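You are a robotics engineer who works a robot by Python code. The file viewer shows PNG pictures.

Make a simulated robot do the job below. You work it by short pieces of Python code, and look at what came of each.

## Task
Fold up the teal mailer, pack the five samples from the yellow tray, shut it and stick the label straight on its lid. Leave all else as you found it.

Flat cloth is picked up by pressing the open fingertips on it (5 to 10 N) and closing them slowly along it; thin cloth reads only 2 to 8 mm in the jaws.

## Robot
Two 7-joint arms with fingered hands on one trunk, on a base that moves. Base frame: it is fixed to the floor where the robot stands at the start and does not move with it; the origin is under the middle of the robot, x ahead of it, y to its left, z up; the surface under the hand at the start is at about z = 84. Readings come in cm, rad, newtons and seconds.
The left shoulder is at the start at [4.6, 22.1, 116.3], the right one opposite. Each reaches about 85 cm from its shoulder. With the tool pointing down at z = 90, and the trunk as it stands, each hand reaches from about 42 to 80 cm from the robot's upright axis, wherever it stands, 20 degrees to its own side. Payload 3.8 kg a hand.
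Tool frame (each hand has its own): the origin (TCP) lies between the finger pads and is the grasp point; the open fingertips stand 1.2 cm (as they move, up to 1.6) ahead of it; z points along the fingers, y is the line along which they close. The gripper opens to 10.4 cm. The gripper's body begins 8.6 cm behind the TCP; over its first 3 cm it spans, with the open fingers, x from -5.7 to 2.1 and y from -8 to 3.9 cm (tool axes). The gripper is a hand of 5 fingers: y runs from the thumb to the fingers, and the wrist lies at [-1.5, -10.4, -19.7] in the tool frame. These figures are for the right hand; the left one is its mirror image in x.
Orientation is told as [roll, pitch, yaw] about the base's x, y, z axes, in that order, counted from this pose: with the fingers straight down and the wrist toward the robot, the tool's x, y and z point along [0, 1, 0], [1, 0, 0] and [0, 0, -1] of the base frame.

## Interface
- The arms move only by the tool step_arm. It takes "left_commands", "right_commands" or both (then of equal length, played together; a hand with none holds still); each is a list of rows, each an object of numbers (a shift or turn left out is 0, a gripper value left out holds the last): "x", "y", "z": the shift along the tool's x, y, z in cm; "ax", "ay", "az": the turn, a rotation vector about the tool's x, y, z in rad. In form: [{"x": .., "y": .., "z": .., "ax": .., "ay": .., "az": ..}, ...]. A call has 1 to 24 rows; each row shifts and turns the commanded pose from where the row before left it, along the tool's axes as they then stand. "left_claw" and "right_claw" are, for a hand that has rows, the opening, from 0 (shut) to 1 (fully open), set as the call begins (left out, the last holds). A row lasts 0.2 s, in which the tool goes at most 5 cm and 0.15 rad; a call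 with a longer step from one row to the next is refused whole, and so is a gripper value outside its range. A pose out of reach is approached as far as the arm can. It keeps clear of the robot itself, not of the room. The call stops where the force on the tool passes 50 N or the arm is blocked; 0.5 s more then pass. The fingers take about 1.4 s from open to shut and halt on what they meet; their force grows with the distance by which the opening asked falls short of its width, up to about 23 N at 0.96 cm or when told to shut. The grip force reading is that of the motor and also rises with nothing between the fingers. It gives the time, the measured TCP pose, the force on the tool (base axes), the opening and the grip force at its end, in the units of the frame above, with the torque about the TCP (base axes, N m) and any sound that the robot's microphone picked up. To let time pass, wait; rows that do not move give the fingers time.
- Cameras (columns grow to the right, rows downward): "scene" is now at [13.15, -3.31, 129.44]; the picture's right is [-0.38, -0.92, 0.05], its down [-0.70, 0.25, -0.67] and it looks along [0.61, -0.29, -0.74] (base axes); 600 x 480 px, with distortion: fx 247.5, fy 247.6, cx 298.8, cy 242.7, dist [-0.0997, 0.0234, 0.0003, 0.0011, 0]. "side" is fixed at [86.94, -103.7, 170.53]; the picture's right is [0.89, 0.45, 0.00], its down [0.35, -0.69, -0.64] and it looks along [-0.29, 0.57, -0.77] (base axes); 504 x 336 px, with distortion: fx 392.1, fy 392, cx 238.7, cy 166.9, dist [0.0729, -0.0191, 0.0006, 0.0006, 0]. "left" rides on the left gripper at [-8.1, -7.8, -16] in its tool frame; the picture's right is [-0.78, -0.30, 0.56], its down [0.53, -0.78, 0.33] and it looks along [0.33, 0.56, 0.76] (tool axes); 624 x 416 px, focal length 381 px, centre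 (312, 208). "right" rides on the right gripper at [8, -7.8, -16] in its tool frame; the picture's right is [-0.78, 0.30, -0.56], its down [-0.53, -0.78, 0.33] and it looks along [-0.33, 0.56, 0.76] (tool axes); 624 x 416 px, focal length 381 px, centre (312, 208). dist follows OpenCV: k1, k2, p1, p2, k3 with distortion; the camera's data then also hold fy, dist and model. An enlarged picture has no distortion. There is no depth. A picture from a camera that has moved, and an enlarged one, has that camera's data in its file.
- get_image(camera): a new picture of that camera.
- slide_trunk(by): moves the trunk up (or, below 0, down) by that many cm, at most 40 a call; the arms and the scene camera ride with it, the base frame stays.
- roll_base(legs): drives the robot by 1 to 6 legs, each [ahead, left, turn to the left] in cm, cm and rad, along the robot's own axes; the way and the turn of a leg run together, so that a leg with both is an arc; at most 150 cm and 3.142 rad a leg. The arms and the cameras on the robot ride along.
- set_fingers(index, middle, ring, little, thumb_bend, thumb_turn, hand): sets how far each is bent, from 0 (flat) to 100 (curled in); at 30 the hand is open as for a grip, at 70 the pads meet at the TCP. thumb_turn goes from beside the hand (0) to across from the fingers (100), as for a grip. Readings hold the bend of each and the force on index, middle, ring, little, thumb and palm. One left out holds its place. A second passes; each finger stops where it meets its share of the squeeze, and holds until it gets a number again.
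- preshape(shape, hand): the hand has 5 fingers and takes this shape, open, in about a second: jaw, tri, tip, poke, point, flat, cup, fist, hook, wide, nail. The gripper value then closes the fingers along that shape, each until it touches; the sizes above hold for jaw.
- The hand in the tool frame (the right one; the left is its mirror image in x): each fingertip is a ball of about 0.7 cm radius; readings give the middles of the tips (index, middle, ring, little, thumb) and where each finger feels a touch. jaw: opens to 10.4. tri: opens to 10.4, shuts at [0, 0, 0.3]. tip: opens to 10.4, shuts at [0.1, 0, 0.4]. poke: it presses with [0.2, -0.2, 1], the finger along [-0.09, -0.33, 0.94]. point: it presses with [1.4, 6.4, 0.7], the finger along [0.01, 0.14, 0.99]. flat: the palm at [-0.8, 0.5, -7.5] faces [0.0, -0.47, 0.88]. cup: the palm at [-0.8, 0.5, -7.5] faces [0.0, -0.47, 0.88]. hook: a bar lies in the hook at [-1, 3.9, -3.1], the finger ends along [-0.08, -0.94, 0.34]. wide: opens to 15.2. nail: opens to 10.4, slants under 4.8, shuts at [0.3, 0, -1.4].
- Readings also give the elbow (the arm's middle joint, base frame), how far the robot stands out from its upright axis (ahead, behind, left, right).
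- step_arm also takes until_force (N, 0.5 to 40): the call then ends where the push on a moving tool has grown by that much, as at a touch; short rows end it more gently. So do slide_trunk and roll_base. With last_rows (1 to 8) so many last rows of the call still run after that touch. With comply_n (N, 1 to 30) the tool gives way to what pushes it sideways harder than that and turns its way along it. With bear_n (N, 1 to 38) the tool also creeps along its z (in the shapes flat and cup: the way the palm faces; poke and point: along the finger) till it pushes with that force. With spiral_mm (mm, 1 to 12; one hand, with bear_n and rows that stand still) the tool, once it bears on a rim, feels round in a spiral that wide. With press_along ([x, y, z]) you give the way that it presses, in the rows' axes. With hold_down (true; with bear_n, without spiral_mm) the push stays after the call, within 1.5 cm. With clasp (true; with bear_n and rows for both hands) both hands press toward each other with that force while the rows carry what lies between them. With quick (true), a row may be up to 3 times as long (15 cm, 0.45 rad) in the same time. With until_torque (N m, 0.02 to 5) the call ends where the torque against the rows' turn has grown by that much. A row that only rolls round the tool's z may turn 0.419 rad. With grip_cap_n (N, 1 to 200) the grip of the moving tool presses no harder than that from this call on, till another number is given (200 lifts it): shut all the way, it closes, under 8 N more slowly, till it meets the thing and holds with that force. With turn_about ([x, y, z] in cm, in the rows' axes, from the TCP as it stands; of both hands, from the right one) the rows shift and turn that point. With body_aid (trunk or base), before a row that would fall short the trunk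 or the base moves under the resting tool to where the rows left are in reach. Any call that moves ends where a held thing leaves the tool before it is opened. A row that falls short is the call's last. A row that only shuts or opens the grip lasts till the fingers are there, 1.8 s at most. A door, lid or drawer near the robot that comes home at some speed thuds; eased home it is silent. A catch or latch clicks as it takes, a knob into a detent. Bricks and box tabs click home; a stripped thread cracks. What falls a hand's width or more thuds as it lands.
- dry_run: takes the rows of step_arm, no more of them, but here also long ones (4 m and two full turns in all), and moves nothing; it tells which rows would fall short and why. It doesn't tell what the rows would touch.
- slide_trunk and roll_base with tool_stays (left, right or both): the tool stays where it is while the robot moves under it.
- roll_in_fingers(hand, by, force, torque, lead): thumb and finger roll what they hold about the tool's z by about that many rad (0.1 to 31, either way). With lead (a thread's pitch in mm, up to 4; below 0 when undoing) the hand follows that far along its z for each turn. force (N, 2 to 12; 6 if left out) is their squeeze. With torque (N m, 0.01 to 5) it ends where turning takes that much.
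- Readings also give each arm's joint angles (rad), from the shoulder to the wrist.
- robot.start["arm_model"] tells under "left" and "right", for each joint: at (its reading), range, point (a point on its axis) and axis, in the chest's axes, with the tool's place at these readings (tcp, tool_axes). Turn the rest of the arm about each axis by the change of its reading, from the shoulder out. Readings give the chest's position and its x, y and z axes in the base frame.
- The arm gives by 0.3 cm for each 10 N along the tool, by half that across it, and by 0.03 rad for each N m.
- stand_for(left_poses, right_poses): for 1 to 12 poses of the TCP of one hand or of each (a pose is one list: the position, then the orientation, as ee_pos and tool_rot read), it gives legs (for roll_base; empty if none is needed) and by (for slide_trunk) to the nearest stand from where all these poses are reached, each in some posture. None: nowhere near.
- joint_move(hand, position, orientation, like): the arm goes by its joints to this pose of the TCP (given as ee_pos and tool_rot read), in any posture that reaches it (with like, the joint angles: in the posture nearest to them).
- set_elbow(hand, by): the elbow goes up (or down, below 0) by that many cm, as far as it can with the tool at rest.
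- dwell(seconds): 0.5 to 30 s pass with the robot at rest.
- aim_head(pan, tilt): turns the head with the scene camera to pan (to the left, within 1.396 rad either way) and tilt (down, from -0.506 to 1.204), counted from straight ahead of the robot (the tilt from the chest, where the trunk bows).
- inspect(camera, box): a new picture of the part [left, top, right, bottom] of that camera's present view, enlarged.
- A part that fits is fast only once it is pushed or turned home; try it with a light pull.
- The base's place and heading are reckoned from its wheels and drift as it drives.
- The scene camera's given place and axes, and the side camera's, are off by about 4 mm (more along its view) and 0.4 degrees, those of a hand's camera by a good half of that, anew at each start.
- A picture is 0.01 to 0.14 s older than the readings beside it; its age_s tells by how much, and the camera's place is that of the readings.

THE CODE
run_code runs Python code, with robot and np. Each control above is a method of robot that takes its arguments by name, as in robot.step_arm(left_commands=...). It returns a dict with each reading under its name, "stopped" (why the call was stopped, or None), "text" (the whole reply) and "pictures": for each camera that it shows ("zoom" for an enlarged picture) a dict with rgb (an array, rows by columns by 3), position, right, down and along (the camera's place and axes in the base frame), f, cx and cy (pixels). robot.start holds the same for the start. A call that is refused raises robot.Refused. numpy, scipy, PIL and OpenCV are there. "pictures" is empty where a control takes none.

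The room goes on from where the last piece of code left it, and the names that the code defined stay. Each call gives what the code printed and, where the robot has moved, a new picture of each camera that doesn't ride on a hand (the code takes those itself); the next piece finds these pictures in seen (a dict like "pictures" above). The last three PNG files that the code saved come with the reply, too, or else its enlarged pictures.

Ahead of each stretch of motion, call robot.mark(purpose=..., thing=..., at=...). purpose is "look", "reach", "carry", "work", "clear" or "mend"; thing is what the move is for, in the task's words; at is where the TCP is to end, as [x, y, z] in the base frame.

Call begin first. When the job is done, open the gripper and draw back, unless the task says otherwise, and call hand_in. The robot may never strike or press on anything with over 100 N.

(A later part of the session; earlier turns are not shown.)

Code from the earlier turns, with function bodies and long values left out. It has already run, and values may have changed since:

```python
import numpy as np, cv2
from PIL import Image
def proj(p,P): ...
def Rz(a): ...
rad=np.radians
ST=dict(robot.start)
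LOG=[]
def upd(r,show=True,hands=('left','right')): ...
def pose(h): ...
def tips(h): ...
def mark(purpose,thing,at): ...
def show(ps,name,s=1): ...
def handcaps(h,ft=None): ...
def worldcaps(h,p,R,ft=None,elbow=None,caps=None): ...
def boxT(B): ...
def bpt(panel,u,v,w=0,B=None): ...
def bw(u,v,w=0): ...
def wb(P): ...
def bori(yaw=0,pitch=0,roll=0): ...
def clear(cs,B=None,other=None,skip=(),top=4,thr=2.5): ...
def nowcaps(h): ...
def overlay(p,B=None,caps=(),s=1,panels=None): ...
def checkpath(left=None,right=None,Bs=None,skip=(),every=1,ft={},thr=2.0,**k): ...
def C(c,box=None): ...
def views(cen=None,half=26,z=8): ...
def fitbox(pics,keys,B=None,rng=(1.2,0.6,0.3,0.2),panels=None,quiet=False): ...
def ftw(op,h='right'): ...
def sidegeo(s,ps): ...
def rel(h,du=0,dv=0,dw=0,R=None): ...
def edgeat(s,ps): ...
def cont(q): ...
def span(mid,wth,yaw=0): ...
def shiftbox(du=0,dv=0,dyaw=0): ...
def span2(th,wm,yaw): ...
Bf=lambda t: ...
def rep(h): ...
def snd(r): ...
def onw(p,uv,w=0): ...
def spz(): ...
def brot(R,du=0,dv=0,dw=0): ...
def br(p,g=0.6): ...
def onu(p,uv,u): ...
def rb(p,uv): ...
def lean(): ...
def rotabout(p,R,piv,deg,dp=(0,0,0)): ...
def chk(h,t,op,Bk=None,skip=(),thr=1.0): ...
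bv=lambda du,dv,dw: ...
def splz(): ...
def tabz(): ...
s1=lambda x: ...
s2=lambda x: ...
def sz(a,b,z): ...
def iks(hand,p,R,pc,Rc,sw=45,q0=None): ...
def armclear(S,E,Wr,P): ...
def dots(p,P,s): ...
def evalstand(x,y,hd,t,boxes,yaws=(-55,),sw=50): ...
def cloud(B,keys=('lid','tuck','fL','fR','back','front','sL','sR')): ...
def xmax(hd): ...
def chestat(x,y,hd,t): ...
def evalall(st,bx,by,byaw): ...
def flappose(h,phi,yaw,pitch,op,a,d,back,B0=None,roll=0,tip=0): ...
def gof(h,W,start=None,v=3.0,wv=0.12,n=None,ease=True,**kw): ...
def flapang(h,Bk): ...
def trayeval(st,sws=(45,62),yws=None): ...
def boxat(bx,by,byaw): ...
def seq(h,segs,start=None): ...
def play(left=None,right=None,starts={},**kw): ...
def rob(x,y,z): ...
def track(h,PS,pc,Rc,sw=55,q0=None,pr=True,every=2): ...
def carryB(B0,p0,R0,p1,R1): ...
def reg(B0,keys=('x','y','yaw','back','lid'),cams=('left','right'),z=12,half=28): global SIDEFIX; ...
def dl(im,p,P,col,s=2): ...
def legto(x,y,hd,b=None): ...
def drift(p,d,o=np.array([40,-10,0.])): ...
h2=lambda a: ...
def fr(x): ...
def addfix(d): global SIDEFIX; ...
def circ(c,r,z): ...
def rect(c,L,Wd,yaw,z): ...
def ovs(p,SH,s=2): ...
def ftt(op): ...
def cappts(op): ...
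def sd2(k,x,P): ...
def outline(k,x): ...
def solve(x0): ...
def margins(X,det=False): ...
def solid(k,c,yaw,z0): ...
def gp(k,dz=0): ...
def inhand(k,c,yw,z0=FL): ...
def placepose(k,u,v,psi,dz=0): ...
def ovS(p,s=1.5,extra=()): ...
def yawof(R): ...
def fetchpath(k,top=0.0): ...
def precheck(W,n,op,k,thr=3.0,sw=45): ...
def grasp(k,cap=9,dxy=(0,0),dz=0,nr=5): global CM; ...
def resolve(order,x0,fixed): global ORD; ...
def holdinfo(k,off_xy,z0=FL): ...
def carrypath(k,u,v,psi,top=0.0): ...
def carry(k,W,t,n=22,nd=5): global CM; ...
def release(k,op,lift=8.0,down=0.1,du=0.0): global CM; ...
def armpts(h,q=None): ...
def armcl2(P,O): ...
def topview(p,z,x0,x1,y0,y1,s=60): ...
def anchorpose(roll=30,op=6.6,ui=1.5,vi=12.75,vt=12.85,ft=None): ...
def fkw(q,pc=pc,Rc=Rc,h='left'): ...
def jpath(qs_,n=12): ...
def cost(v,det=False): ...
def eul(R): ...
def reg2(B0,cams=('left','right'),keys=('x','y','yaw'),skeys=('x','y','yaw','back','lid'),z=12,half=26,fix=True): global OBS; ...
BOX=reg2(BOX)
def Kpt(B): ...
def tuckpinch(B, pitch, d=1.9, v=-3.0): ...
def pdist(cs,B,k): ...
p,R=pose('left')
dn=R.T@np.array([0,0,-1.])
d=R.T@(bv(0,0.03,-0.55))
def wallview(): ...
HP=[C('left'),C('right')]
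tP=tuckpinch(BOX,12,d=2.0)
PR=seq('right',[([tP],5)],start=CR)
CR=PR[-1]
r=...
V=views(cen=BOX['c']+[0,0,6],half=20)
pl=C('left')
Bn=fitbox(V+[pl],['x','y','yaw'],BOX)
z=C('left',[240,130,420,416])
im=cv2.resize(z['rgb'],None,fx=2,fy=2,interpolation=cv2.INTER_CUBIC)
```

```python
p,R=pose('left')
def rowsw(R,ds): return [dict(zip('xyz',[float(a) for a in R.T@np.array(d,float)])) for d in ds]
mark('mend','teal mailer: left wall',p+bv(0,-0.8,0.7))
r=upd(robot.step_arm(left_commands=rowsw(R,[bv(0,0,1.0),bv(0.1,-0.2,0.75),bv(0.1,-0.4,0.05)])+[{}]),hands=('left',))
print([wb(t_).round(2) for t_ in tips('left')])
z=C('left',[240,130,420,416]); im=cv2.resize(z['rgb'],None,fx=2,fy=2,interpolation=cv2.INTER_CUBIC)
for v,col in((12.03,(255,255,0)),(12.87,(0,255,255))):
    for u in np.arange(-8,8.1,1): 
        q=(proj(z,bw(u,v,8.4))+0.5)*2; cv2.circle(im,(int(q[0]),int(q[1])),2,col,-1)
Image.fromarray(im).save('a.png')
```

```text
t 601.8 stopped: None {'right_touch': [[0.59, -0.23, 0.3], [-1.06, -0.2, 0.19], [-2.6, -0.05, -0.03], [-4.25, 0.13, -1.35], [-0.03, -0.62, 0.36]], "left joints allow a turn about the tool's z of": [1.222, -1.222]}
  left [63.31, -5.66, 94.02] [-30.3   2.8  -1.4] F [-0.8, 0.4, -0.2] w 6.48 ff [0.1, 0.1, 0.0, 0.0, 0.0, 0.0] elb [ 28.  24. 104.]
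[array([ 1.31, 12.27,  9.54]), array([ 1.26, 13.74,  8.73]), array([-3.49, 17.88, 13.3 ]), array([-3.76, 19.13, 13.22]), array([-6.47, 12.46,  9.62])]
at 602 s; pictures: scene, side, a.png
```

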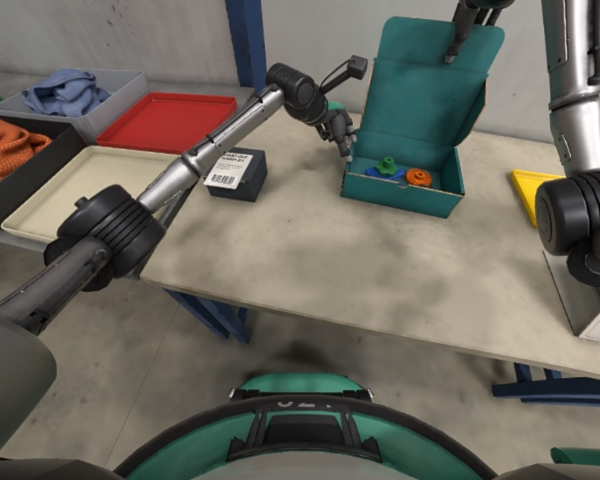

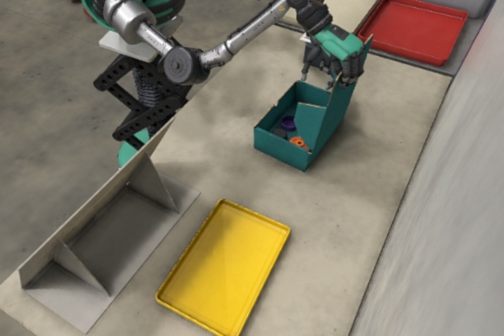

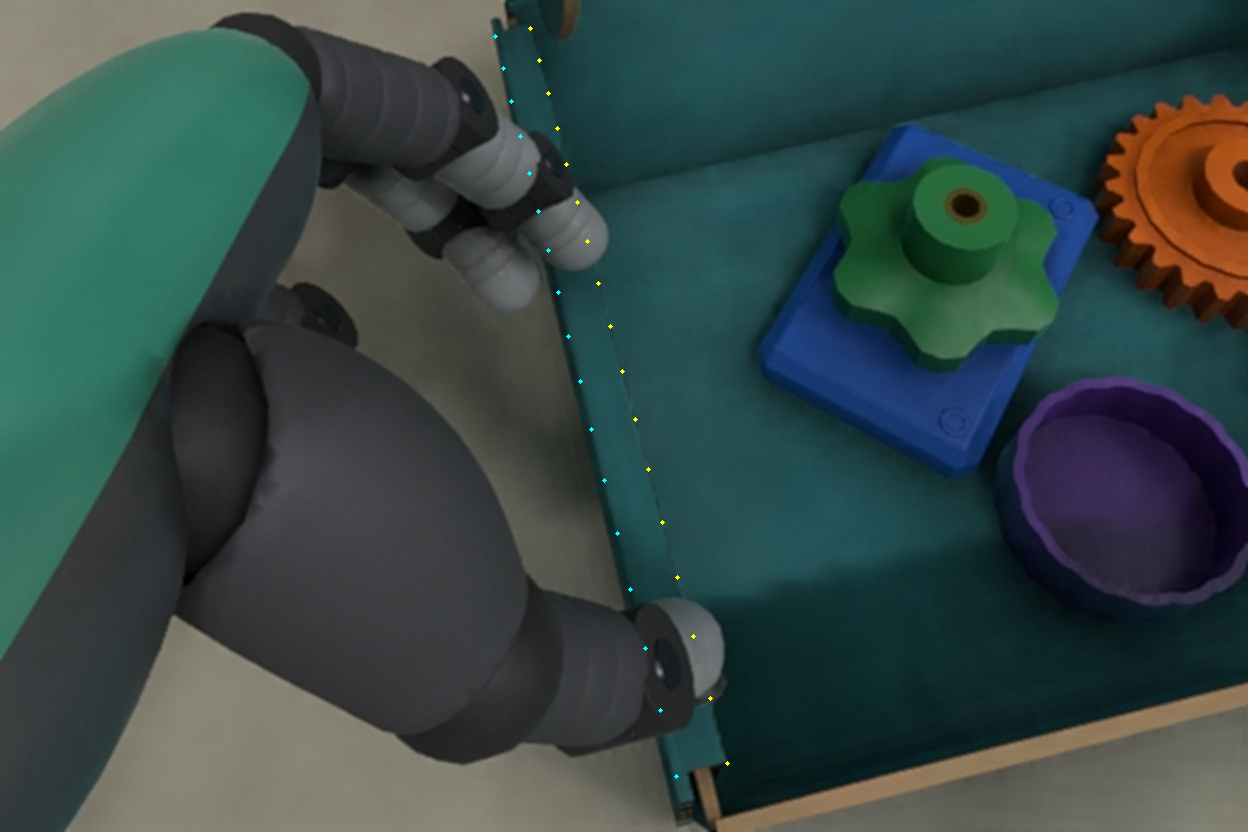

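```python
p,R=pose('left'); dn=R.T@np.array([0,0,-1.]); mark('work','teal mailer: left wall',p-[0,0,0.6])
r=upd(robot.step_arm(left_commands=rowsw(R,[bv(0,0.12,-0.3)])+[{}]*5,bear_n=12,press_along=[float(a) for a in dn],hold_down=True),hands=('left',)); rep('left')
print([wb(t_).round(2) for t_ in tips('left')])
def wallview(B=None):
    z=C('left',[240,130,420,416]); im=cv2.resize(z['rgb'],None,fx=1.5,fy=1.5,interpolation=cv2.INTER_CUBIC)
    for v,col in((12.03,(255,255,0)),(12.87,(0,255,255))):
        for u in np.arange(-8,8.1,1): 
            q=(proj(z,bw(u,v,8.4))+0.5)*1.5; cv2.circle(im,(int(q[0]),int(q[1])),2,col,-1)
    return im
Image.fromarray(wallview()).save('a.png')
```

```text
t 603.6 stopped: None {'left_mean force': [0.08, 1.88, 10.82], 'left_still pressing with': 12, 'left_touch': [[-0.49, 4.03, 1.11], None, None, None, [0.31, -4.52, 1.07]], 'right_mean force': [0.06, -0.46, 1.06], 'right_touch': [[0.62, -0.14, 0.25], [-1.09, -0.22, 0.15], [-2.66, -0.15, -0.06], [-4.36, 0.08, -1.34], [0.04, -0.56, 0.4]], "left joints allow a turn about the tool's z of": [1.222, -1.222]}
  left [63.44, -5.52, 93.3] [-30.5   2.7  -1.4] F [0.9, 2.1, 13.3] w 6.31 ff [4.2, 0.0, 0.1, 0.0, 8.5, 0.0] elb [ 28.  24. 103.]
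left tcp [-2.42 13.09  8.95] touch [[1.65, 12.45, 8.05], None, None, None, [-6.94, 12.43, 8.08]] F [0.9, 2.1, 13.3] [4.2, 0.0, 0.1, 0.0, 8.5, 0.0]
[array([ 1.42, 12.42,  8.84]), array([ 1.24, 13.95,  8.  ]), array([-3.36, 18.19, 12.82]), array([-3.61, 19.5 , 12.61]), array([-6.38, 12.37,  9.04])]
at 604 s; pictures: scene, side, a.png
```

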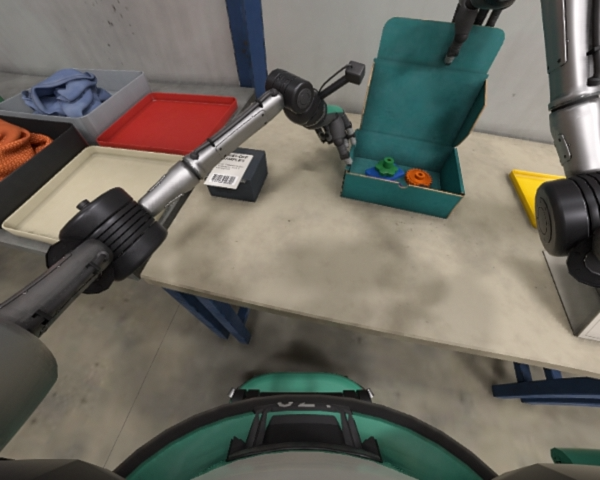

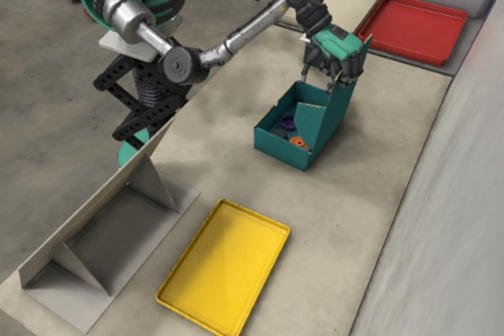

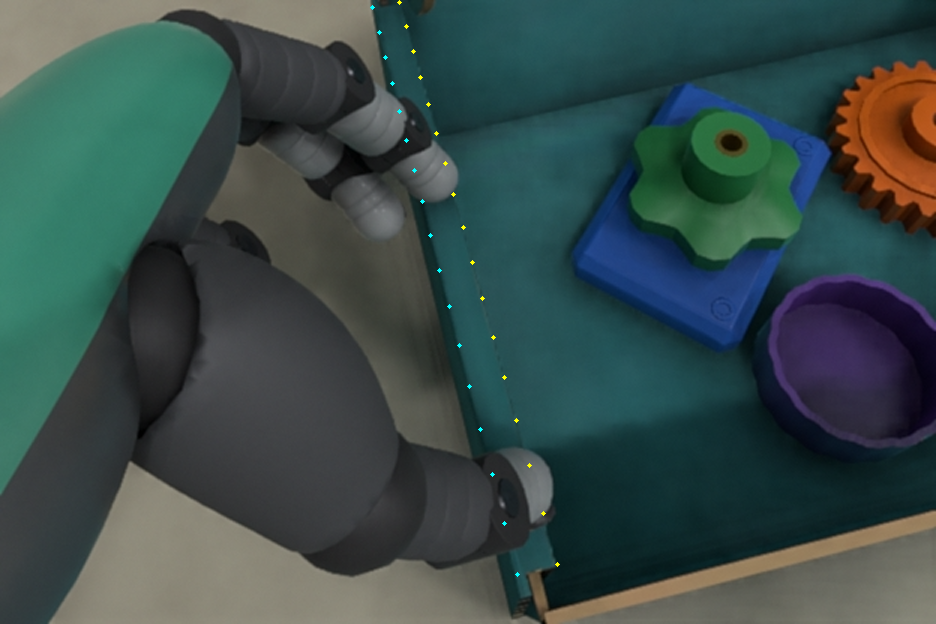

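```python
def foldpose(p,Ku,delta=17,d=1.7,v=-2.85,off=(0,-0.38,0.3)):
    Kw=8.19+np.sqrt(16.45**2-(Ku-8.95)**2); ta=rad(max(p-delta,3)); R=bori(0,p)
    return (bw(Ku-d*np.sin(ta),v,Kw+d*np.cos(ta))-R@np.array(off),R)
print(wb(foldpose(12,10.35)[0]),wb(CR[0]),wb(pose('right')[0]))
W=[foldpose(p,Ku) for p,Ku in[(24,10.4),(36,10.6),(48,10.8),(60,11.0)]]
checkpath(right=W+[foldpose(73,11.3),foldpose(86,11.5)],thr=3,skip=('tuck','lid','table'),v=2,wv=0.1)
PR=seq('right',[(W,10)],start=CR); mark('work','teal mailer: tuck flap',W[-1][0])
r=play(right=PR,starts={'right':CR}); CR=PR[-1]; rep('right'); rep('left')
def look(B0,keys=('x','y','yaw','back','lid','tuck'),z=16,half=22,s=1.25):
    V=views(cen=B0['c']+[0,0,z],half=half); HP=[C('left'),C('right')]
    Bn=fitbox(V+HP,list(keys),B0)
    show([overlay(V[0],Bn,panels=('lid','tuck','back','front','fL','fR')),overlay(V[1],Bn,panels=('lid','tuck','back','front','fL','fR'))],'a.png',s); show(HP,'c.png',1.15); return Bn
Bn=look(dict(BOX,back=86,lid=-3.5,tuck=50))
```

```text
[10.57 -2.85 26.65] [10.452 -3.    26.566] [10.444 -3.003 26.6  ]
6 right [(3.4, 'cam', 'other:cam')]
7 right [(2.6, 'cam', 'other:cam'), (4.2, 'cam', 'other:stalk')]
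8 right [(2.5, 'cam', 'other:cam'), (4.1, 'cam', 'other:stalk')]
9 right [(3.1, 'cam', 'other:cam')]
10 right [(4.0, 'cam', 'other:cam')]
14 right [(2.9, 'wrist', 'front')]
t 606.1 stopped: None {'left_still pressing with': 12, 'left_touch': [[-0.42, 4.12, 1.12], None, None, None, [0.39, -4.37, 1.09]], 'right_touch': [[0.5, -0.28, 0.15], [-1.0, -0.23, 0.16], [-2.78, -0.26, -0.11], [-4.96, 1.25, -4.88], [0.0, -0.67, 0.51]], "right joints allow a turn about the tool's z of": [3.316, -1.047]}
  right [73.74, -22.63, 110.54] [ -0.9 -59.5  -5.2] F [-2.2, -1.2, -0.3] w 0.0 ff [3.4, 0.6, 3.3, 4.5, 13.7, 0.0] elb [ 27. -39.  97.]
right tcp [ 9.69 -2.79 26.19] touch [[9.67, -2.3, 25.87], [9.71, -3.8, 25.92], [9.47, -5.58, 26.04], [6.14, -7.74, 29.79], [9.79, -2.8, 25.35]] F [-2.2, -1.2, -0.3] [3.4, 0.6, 3.3, 4.5, 13.7, 0.0]
left tcp [-2.4  13.07  8.94] touch [[1.74, 12.49, 8.01], None, None, None, [-6.78, 12.48, 8.0]] F [0.0, 1.9, 12.2] [4.9, 0.0, 0.0, 0.0, 7.2, 0.1]
{'x': 64.56, 'y': -18.88, 'yaw': -6.22, 'back': 86.32, 'lid': -2.65, 'tuck': 51.67} n 519 med 0.052
at 606 s; pictures: scene, side, a.png, c.png
```

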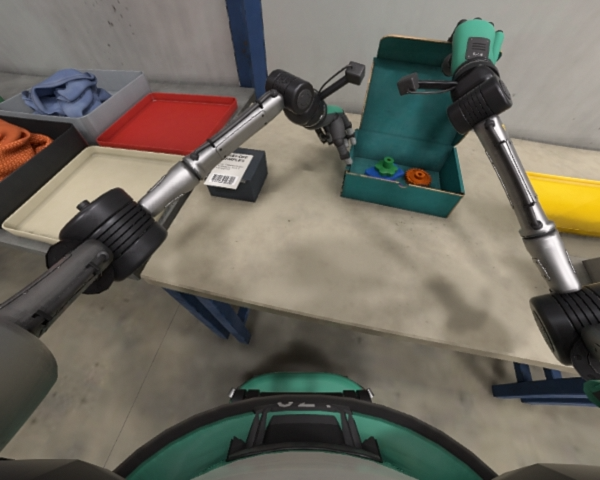

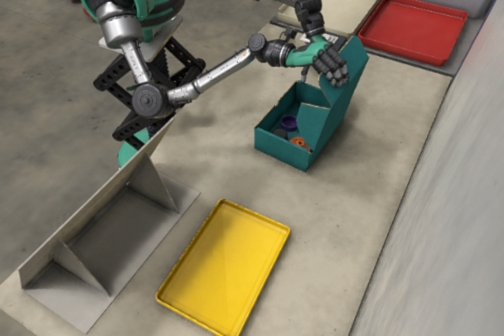

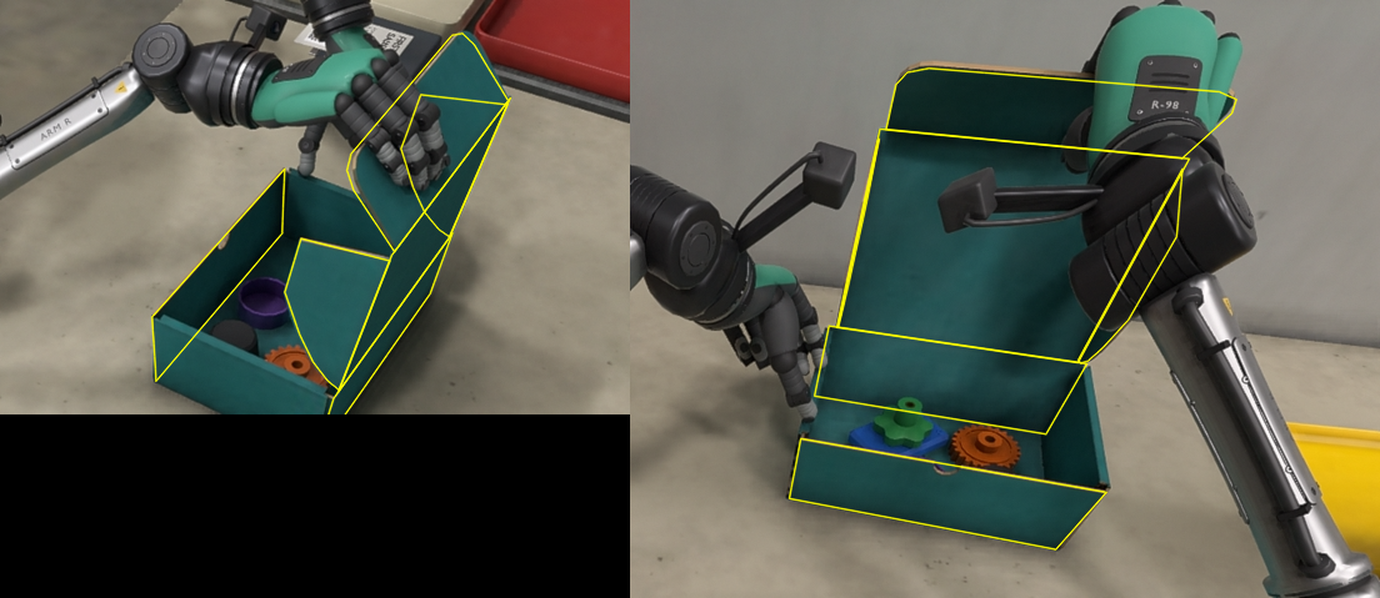

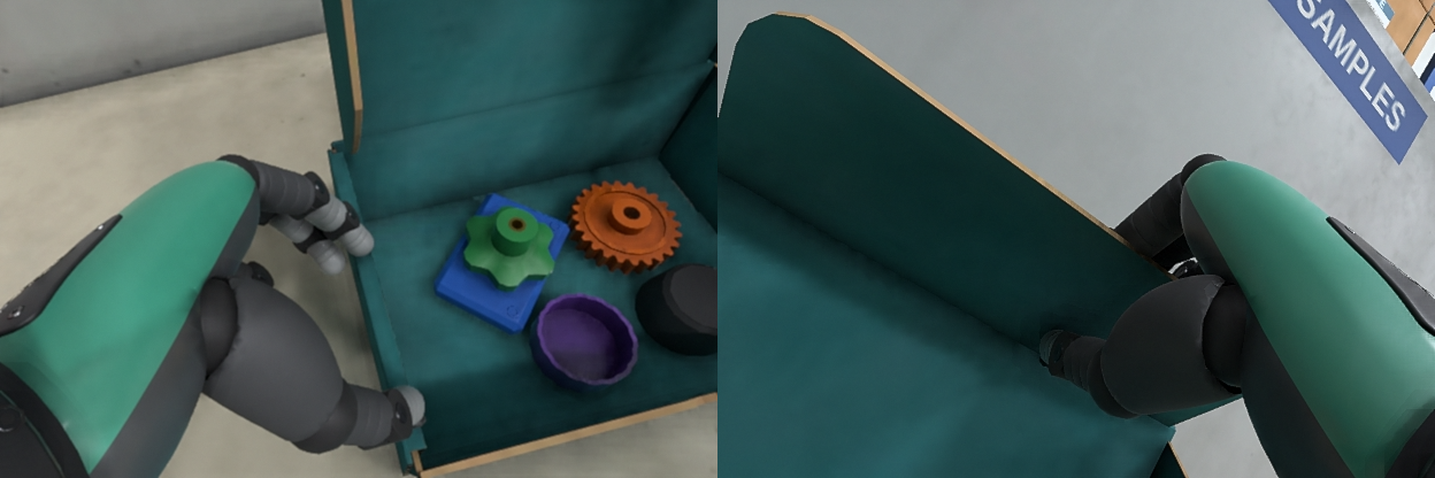

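```python
BOX.update({k:Bn[k] for k in('c','yaw')})
print(wb(foldpose(60,10.9,delta=14.5,d=1.6)[0]),wb(CR[0]))
W=[foldpose(p,Ku,delta=14.5,d=1.6) for p,Ku in[(72,11.15),(84,11.4)]]
PR=seq('right',[(W,5)],start=CR); mark('work','teal mailer: tuck flap',W[-1][0])
r=play(right=PR,starts={'right':CR}); CR=PR[-1]; rep('right'); rep('left'); print(ST['right_joint angles'],ST['right_fingertips'])
Bn=look(dict(BOX,back=86,lid=-4.5,tuck=78))
```

```text
[ 9.689 -2.85  26.125] [ 9.614 -2.785 26.234]
t 607.7 stopped: None {'left_still pressing with': 12, 'left_touch': [[-0.46, 4.12, 1.11], None, None, None, [0.32, -4.45, 1.11]], 'right_touch': [[0.88, 1.09, -4.46], [-1.0, -0.2, 0.06], [-2.86, -0.17, -0.08], [-4.32, 0.22, -1.41], [0.0, -0.74, 0.52]], "right joints allow a turn about the tool's z of": [3.316, -1.396]}
  right [73.84, -22.75, 109.81] [ -2.6 -83.7  -3.2] F [-2.6, 0.9, -0.1] w 0.0 ff [5.4, 1.0, 4.0, 1.6, 12.6, 0.1] elb [ 24. -35.  93.]
right tcp [ 9.64 -2.84 25.46] touch [[5.32, -1.98, 27.03], [9.69, -3.84, 25.26], [9.56, -5.7, 25.31], [8.29, -7.16, 25.85], [10.08, -2.84, 24.67]] F [-2.6, 0.9, -0.1] [5.4, 1.0, 4.0, 1.6, 12.6, 0.1]
left tcp [-2.55 13.16  8.94] touch [[1.6, 12.54, 8.04], None, None, None, [-7.01, 12.49, 8.02]] F [0.5, 1.6, 12.1] [4.9, 0.1, 0.0, 0.0, 7.1, 0.0]
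[0.559, 0.431, -0.286, 1.627, -1.504, -0.538, 1.792] [[0.7, 0.29, 0.36], [-0.89, 0.33, 0.27], [-2.82, 0.33, -0.03], [-4.28, 0.6, -1.21], [-0.02, -1.2, 0.35]]
{'x': 64.56, 'y': -18.82, 'yaw': -6.01, 'back': 85.74, 'lid': -4.14, 'tuck': 77.67} n 421 med 0.045
at 608 s; pictures: scene, side, a.png, c.png
```

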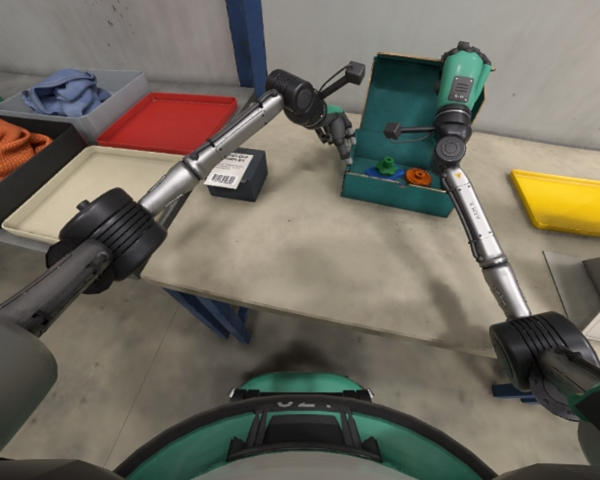

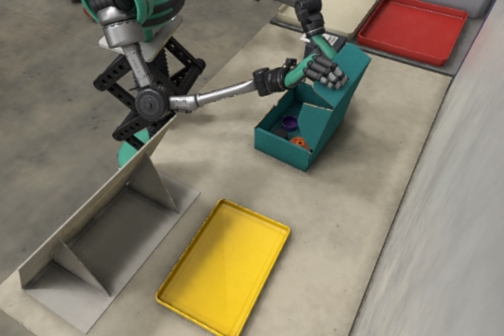

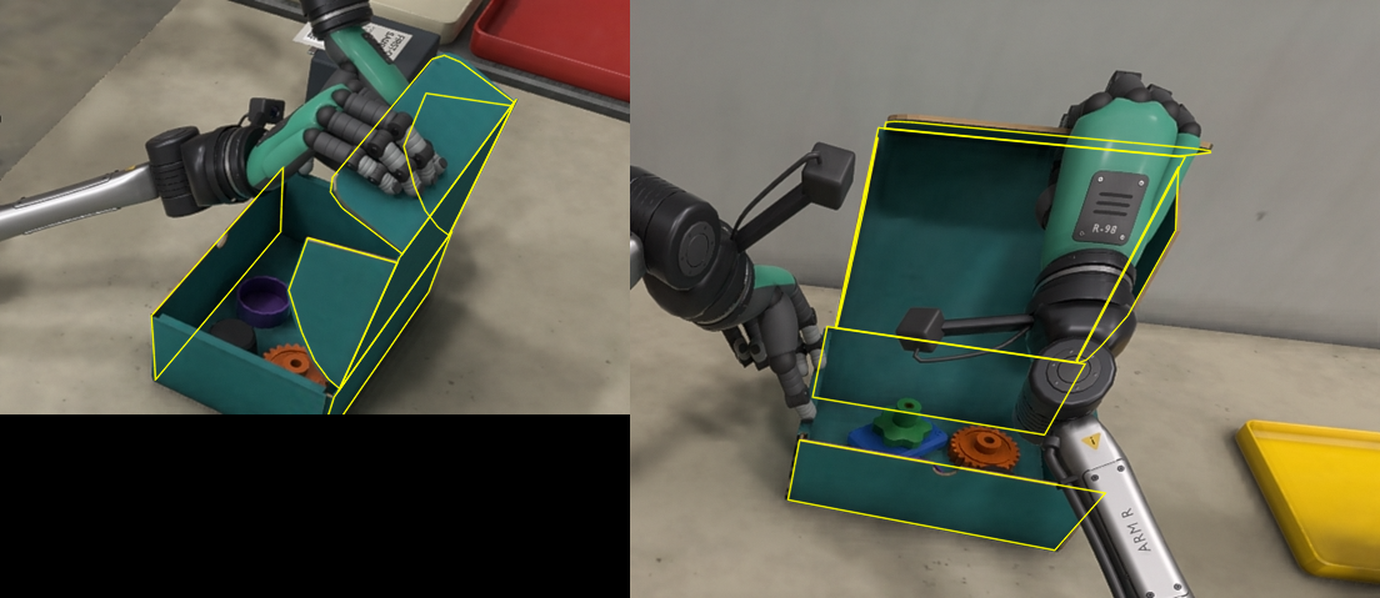

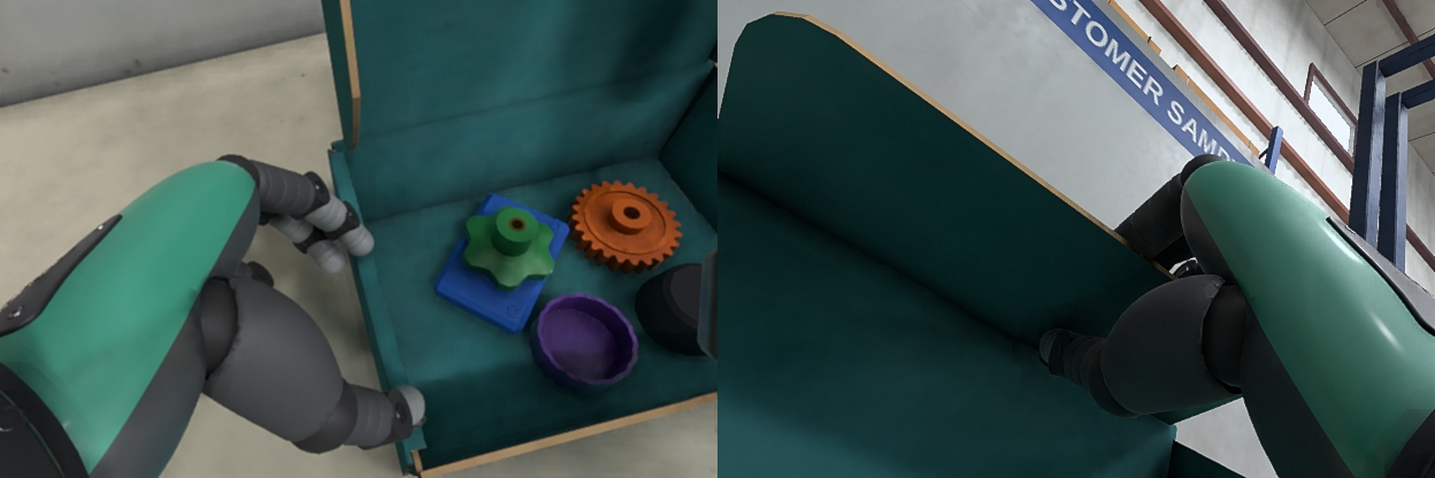

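```python
for l in LOG[-3:]: print(l['right_force'],l['right_moment'],Rz(-BOX['yaw'])@np.array(l['right_moment']))
print([l['right_moment'] for l in LOG[-8:-3]])
BOX.update({k:Bn[k] for k in('c','yaw')}); BT=dict(Bn)
```

```text
[-0.5, -2.0, 1.3] [-0.03, 0.06, 0.13] [-0.036  0.056  0.13 ]
[-2.2, -1.2, -0.3] [-0.13, 0.33, 0.26] [-0.165  0.314  0.26 ]
[-2.6, 0.9, -0.1] [-0.13, 0.27, 0.06] [-0.158  0.254  0.06 ]
[[-0.01, -0.01, 0.02], [0.0, 0.05, -0.03], [0.01, 0.0, -0.01], [-0.04, 0.06, 0.11], [-0.04, 0.04, 0.14]]
at 608 s; pictures: none, as the robot has not moved
```

```python
p,R=pose('left'); dn=R.T@np.array([0,0,-1.]); mark('work','teal mailer: left wall',p)
r=upd(robot.step_arm(left_commands=[{}]*3,bear_n=18,press_along=[float(a) for a in dn],hold_down=True),hands=('left',)); rep('left')
OPR=6.6; VR=-0.3
def pushpose(lid,tuck,d,pitch=45,back=90,op=OPR,ft=None,v=None):
    Bk=dict(BOX,back=back,lid=lid,tuck=tuck); R=bori(0,pitch); ft=ftw(op,'right') if ft is None else np.array(ft)
    c=bpt('tuck',33.05+d,0,-(0.125+0.66),Bk); tcp=c-R@ft[1]; tcp=tcp+bv(0,(VR if v is None else v)-wb(tcp)[1],0)
    return (tcp,R),Bk
t1,B1=pushpose(3,50,6.1); print(wb(t1[0]))
W=[(bw(6.3,-1.8,25.9),bori(0,69)),t1]
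checkpath(right=W,thr=3,skip=('tuck','lid','table'),v=2,wv=0.1,ft={'right':ftw(OPR,'right')})
print(pdist(worldcaps('right',*t1,caps=handcaps('right',ftw(OPR,'right'))),B1,'tuck'))
```

```text
t 608.6 stopped: None {'left_mean force': [0.19, 2.09, 14.72], 'left_still pressing with': 18, 'left_touch': [[-0.56, 4.07, 1.13], None, None, None, [0.16, -4.42, 1.1]], 'right_mean force': [-1.77, 0.43, -0.17], 'right_touch': [[0.95, 1.1, -4.46], [-1.03, -0.33, 0.07], [-2.84, -0.22, -0.12], [-4.27, 0.2, -1.37], [0.02, -0.73, 0.5]], "left joints allow a turn about the tool's z of": [1.222, -1.222]}
  left [63.46, -5.48, 93.25] [-30.7   2.3  -1.4] F [0.3, 3.5, 16.2] w 6.3 ff [5.9, 0.0, 0.0, 0.0, 10.9, 0.1] elb [ 27.  24. 103.]
left tcp [-2.49 13.15  8.9 ] touch [[1.62, 12.42, 8.05], None, None, None, [-6.9, 12.37, 8.05]] F [0.3, 3.5, 16.2] [5.9, 0.0, 0.0, 0.0, 10.9, 0.1]
[ 0.029 -0.3   26.38 ]
2 right [(3.6, 'cam', 'other:cam')]
3 right [(2.7, 'cam', 'other:cam'), (4.3, 'cam', 'other:stalk')]
4 right [(2.7, 'cam', 'other:cam'), (4.3, 'cam', 'other:stalk')]
5 right [(3.3, 'cam', 'other:cam')]
6 right [(4.1, 'cam', 'other:cam')]
[(-0.06, 'f1c'), (-0.04, 'f0c'), (0.11, 'f2c')]
at 609 s; pictures: scene, side
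```

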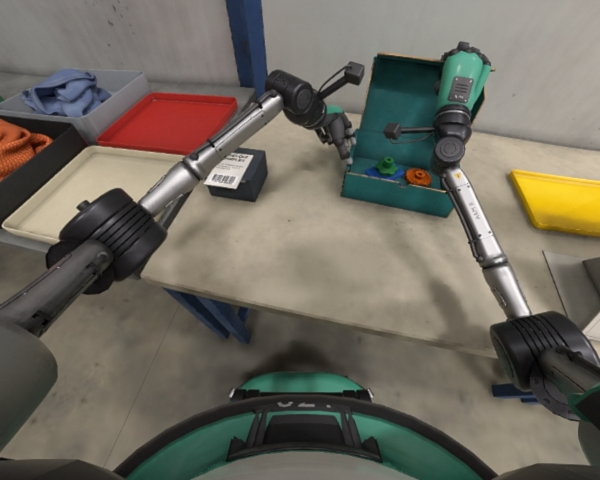

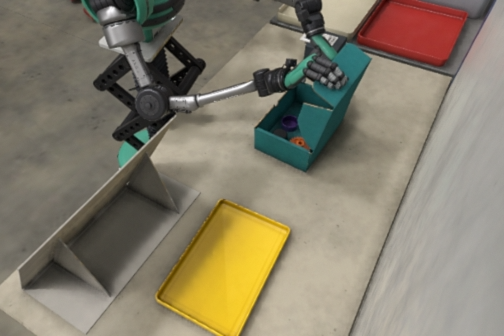

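```python
t1,B1=pushpose(3,51,5.8); W=[(bw(6.5,-2.0,25.9),bori(0,69)),t1]
PR=seq('right',[(None,1),(W,8)],start=CR); mark('work','teal mailer: tuck flap',t1[0])
r=play(right=PR,starts={'right':CR},right_claw=0.45); CR=PR[-1]; rep('right'); rep('left'); print(ST['right_fingertips'])
Bn=look(B1)
```

```text
t 612.4 stopped: None {'left_still pressing with': 18, 'left_touch': [[-0.6, 4.14, 1.15], None, None, None, [0.3, -4.4, 1.08]], 'right_touch': [None, [-1.02, 3.55, 0.4], None, None, None], "right joints allow a turn about the tool's z of": [2.094, -4.189]}
  right [64.75, -19.09, 110.54] [  0.2 -45.2  -6.1] F [0.4, -0.3, 0.1] w 6.87 ff [0.2, 0.4, 0.2, 0.0, 0.0, 0.0] elb [ 26. -36.  95.]
right tcp [ 0.21 -0.25 26.19] touch [None, [3.0, -1.27, 28.43], None, None, None] F [0.4, -0.3, 0.1] [0.2, 0.4, 0.2, 0.0, 0.0, 0.0]
left tcp [-2.64 13.22  8.82] touch [[1.55, 12.45, 7.98], None, None, None, [-7.04, 12.56, 7.91]] F [1.3, 3.6, 18.2] [7.5, 0.0, 0.0, 0.0, 10.9, 0.1]
[[0.57, 4.24, 0.46], [-1.04, 4.15, 0.42], [-2.82, 4.24, 0.09], [-4.28, 4.28, -1.27], [0.01, -4.21, 0.24]]
{'x': 64.56, 'y': -18.88, 'yaw': -6.1, 'back': 86.11, 'lid': 9.16, 'tuck': 46.69} n 524 med 0.051
at 612 s; pictures: scene, side, a.png, c.png
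```

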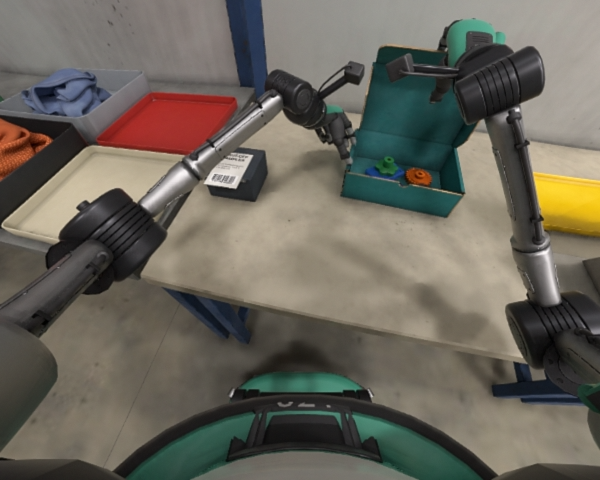

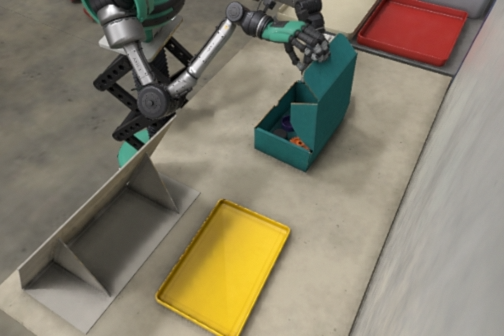

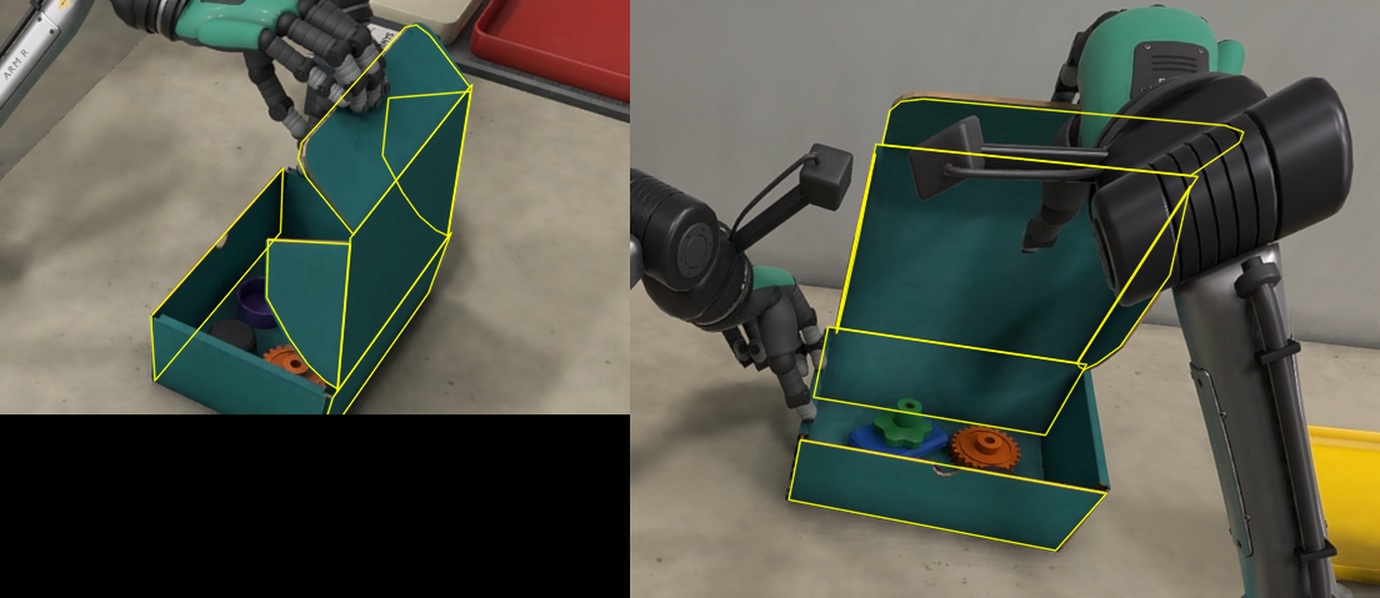

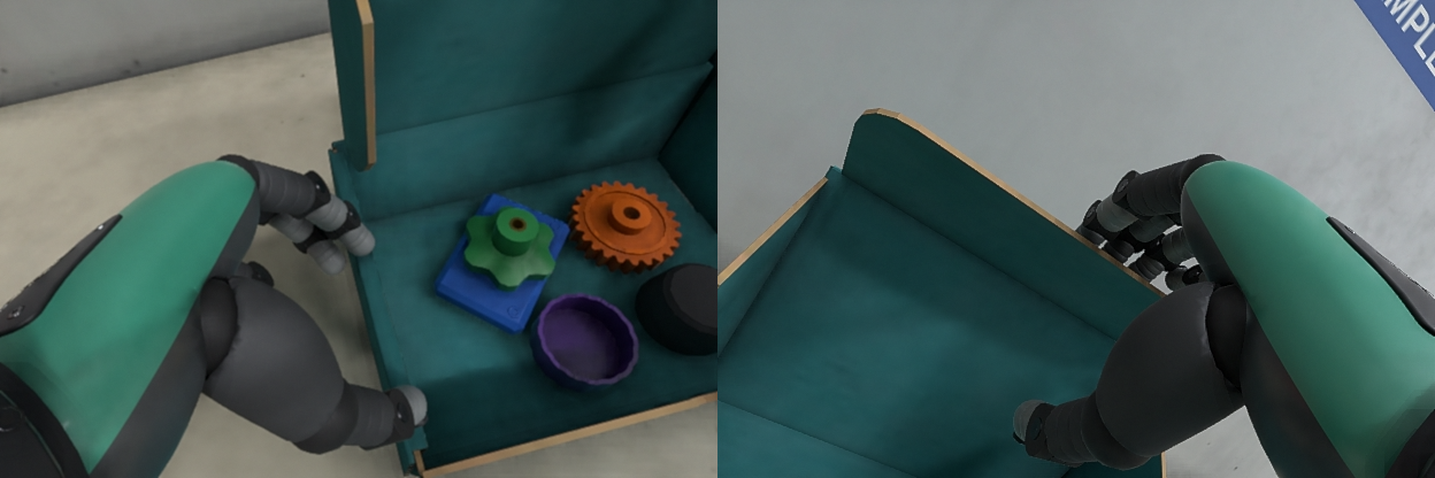

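```python
BOX.update({k:Bn[k] for k in('c','yaw')}); FTR=np.array(ST['right_fingertips'])
def pp(la,tu,d,pitch=45,back=86.5): return pushpose(la+90-back,tu,d,pitch,back,ft=FTR)
W=[];Bs=[]
for la,tu,d in[(9,62,5.65),(16,79,5.4),(28,93,5.1)]:
    t_,Bk=pp(la,tu,d); W.append(t_);Bs.append(Bk); cs=worldcaps('right',*t_,caps=handcaps('right',FTR)); print(wb(t_[0]).round(1),pdist(cs,Bk,'tuck'),clear(cs,Bk,other=nowcaps('left'),skip=('tuck','table'),thr=3),clear(nowcaps('left'),Bk,skip=('sL','pL','iL','efL','ebL','table','front'),thr=2))
PR=seq('right',[(W,10)],start=CR); mark('work','teal mailer: lid',W[-1][0])
r=play(right=PR,starts={'right':CR}); CR=PR[-1]; rep('right'); rep('left')
Bn=look(Bs[-1],z=13)
def tuckd(B):
    p,R=pose('right'); T=np.linalg.inv(boxT(B)['tuck']); return [(T[:3,:3]@(p+R@np.array(t_))+T[:3,3]-[33.05,0,0]).round(2).tolist() for t_ in ST['right_touch'] if t_ is not None]
print(tuckd(Bn))
```

```text
[-2.  -0.3 24.4] [(-0.06, 'f1c'), (0.01, 'f0c'), (0.17, 'f2c')] [] [(1.6, 'f0b', 'fL')]
[-4.3 -0.3 21.7] [(-0.06, 'f1c'), (-0.02, 'f0c'), (0.25, 'f2c')] [] [(1.1, 'f0b', 'fL')]
[-6.8 -0.3 18.1] [(-0.06, 'f0c'), (-0.06, 'f1c'), (0.28, 'f2c')] [] [(0.5, 'f0c', 'fL')]
t 614.7 stopped: None {'left_still pressing with': 18, 'left_touch': [[-0.63, 4.22, 1.12], None, None, None, [0.16, -4.41, 1.1]], 'right_touch': [None, [-0.91, 4.25, 1.11], None, None, None], "right joints allow a turn about the tool's z of": [1.92, -5.061]}
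  right [57.72, -18.29, 102.8] [  0.1 -45.8  -6.4] F [-1.7, -1.3, 3.1] w 6.68 ff [0.0, 3.6, 0.1, 0.1, 0.0, 0.1] elb [ 18. -38.  91.]
  off target right [-0.02  0.16  0.33]
right tcp [-6.86 -0.14 18.45] touch [None, [-3.11, -1.07, 20.72], None, None, None] F [-1.7, -1.3, 3.1] [0.0, 3.6, 0.1, 0.1, 0.0, 0.1]
left tcp [-2.69 13.32  8.9 ] touch [[1.57, 12.55, 8.09], None, None, None, [-7.09, 12.54, 8.06]] F [1.7, 3.7, 16.5] [6.9, 0.0, 0.1, 0.0, 11.0, 0.0]
{'x': 64.55, 'y': -18.86, 'yaw': -5.95, 'back': 87.37, 'lid': 28.88, 'tuck': 87.32} n 505 med 0.042
[[5.1, -1.08, 0.2]]
at 615 s; pictures: scene, side, a.png, c.png
```

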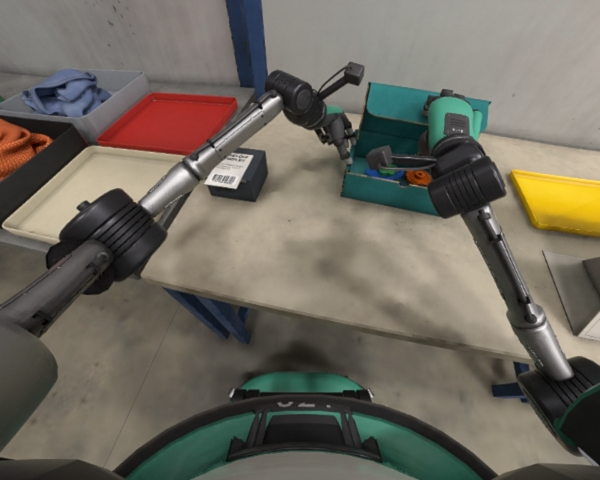

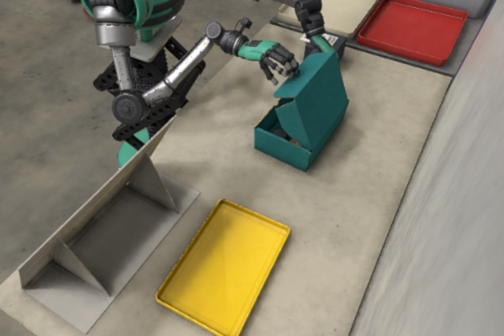

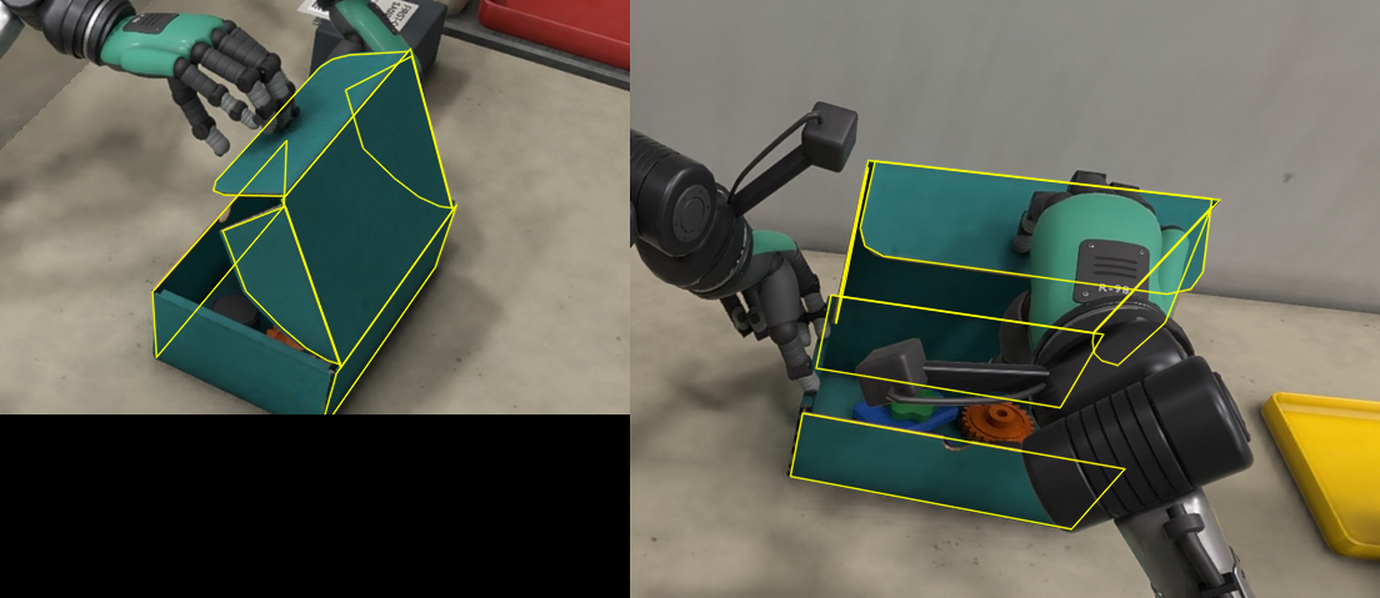

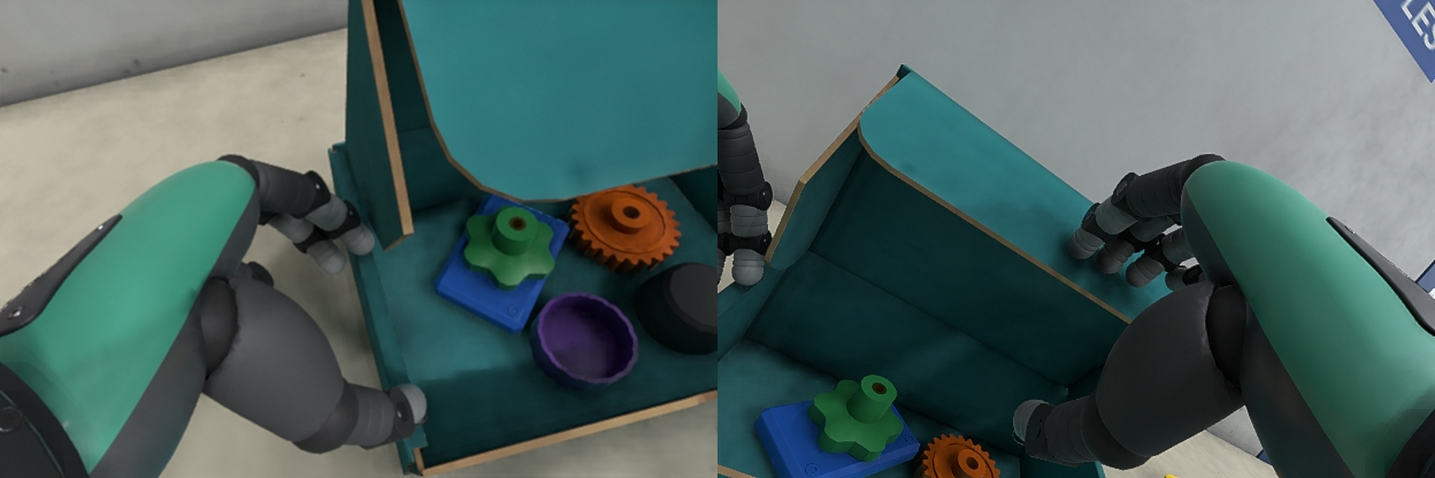

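```python
import inspect as _i
Bn=look(Bn,z=14)
print(ST['right_force'],ST['left_force'],ST.get('right_elbow'))
```

```text
{'x': 64.55, 'y': -18.86, 'yaw': -5.91, 'back': 87.41, 'lid': 28.83, 'tuck': 87.3} n 494 med 0.044
[-1.7, -1.3, 3.1] [1.7, 3.7, 16.5] [18.26, -38.33, 91.28]
at 615 s; pictures: a.png, c.png
```

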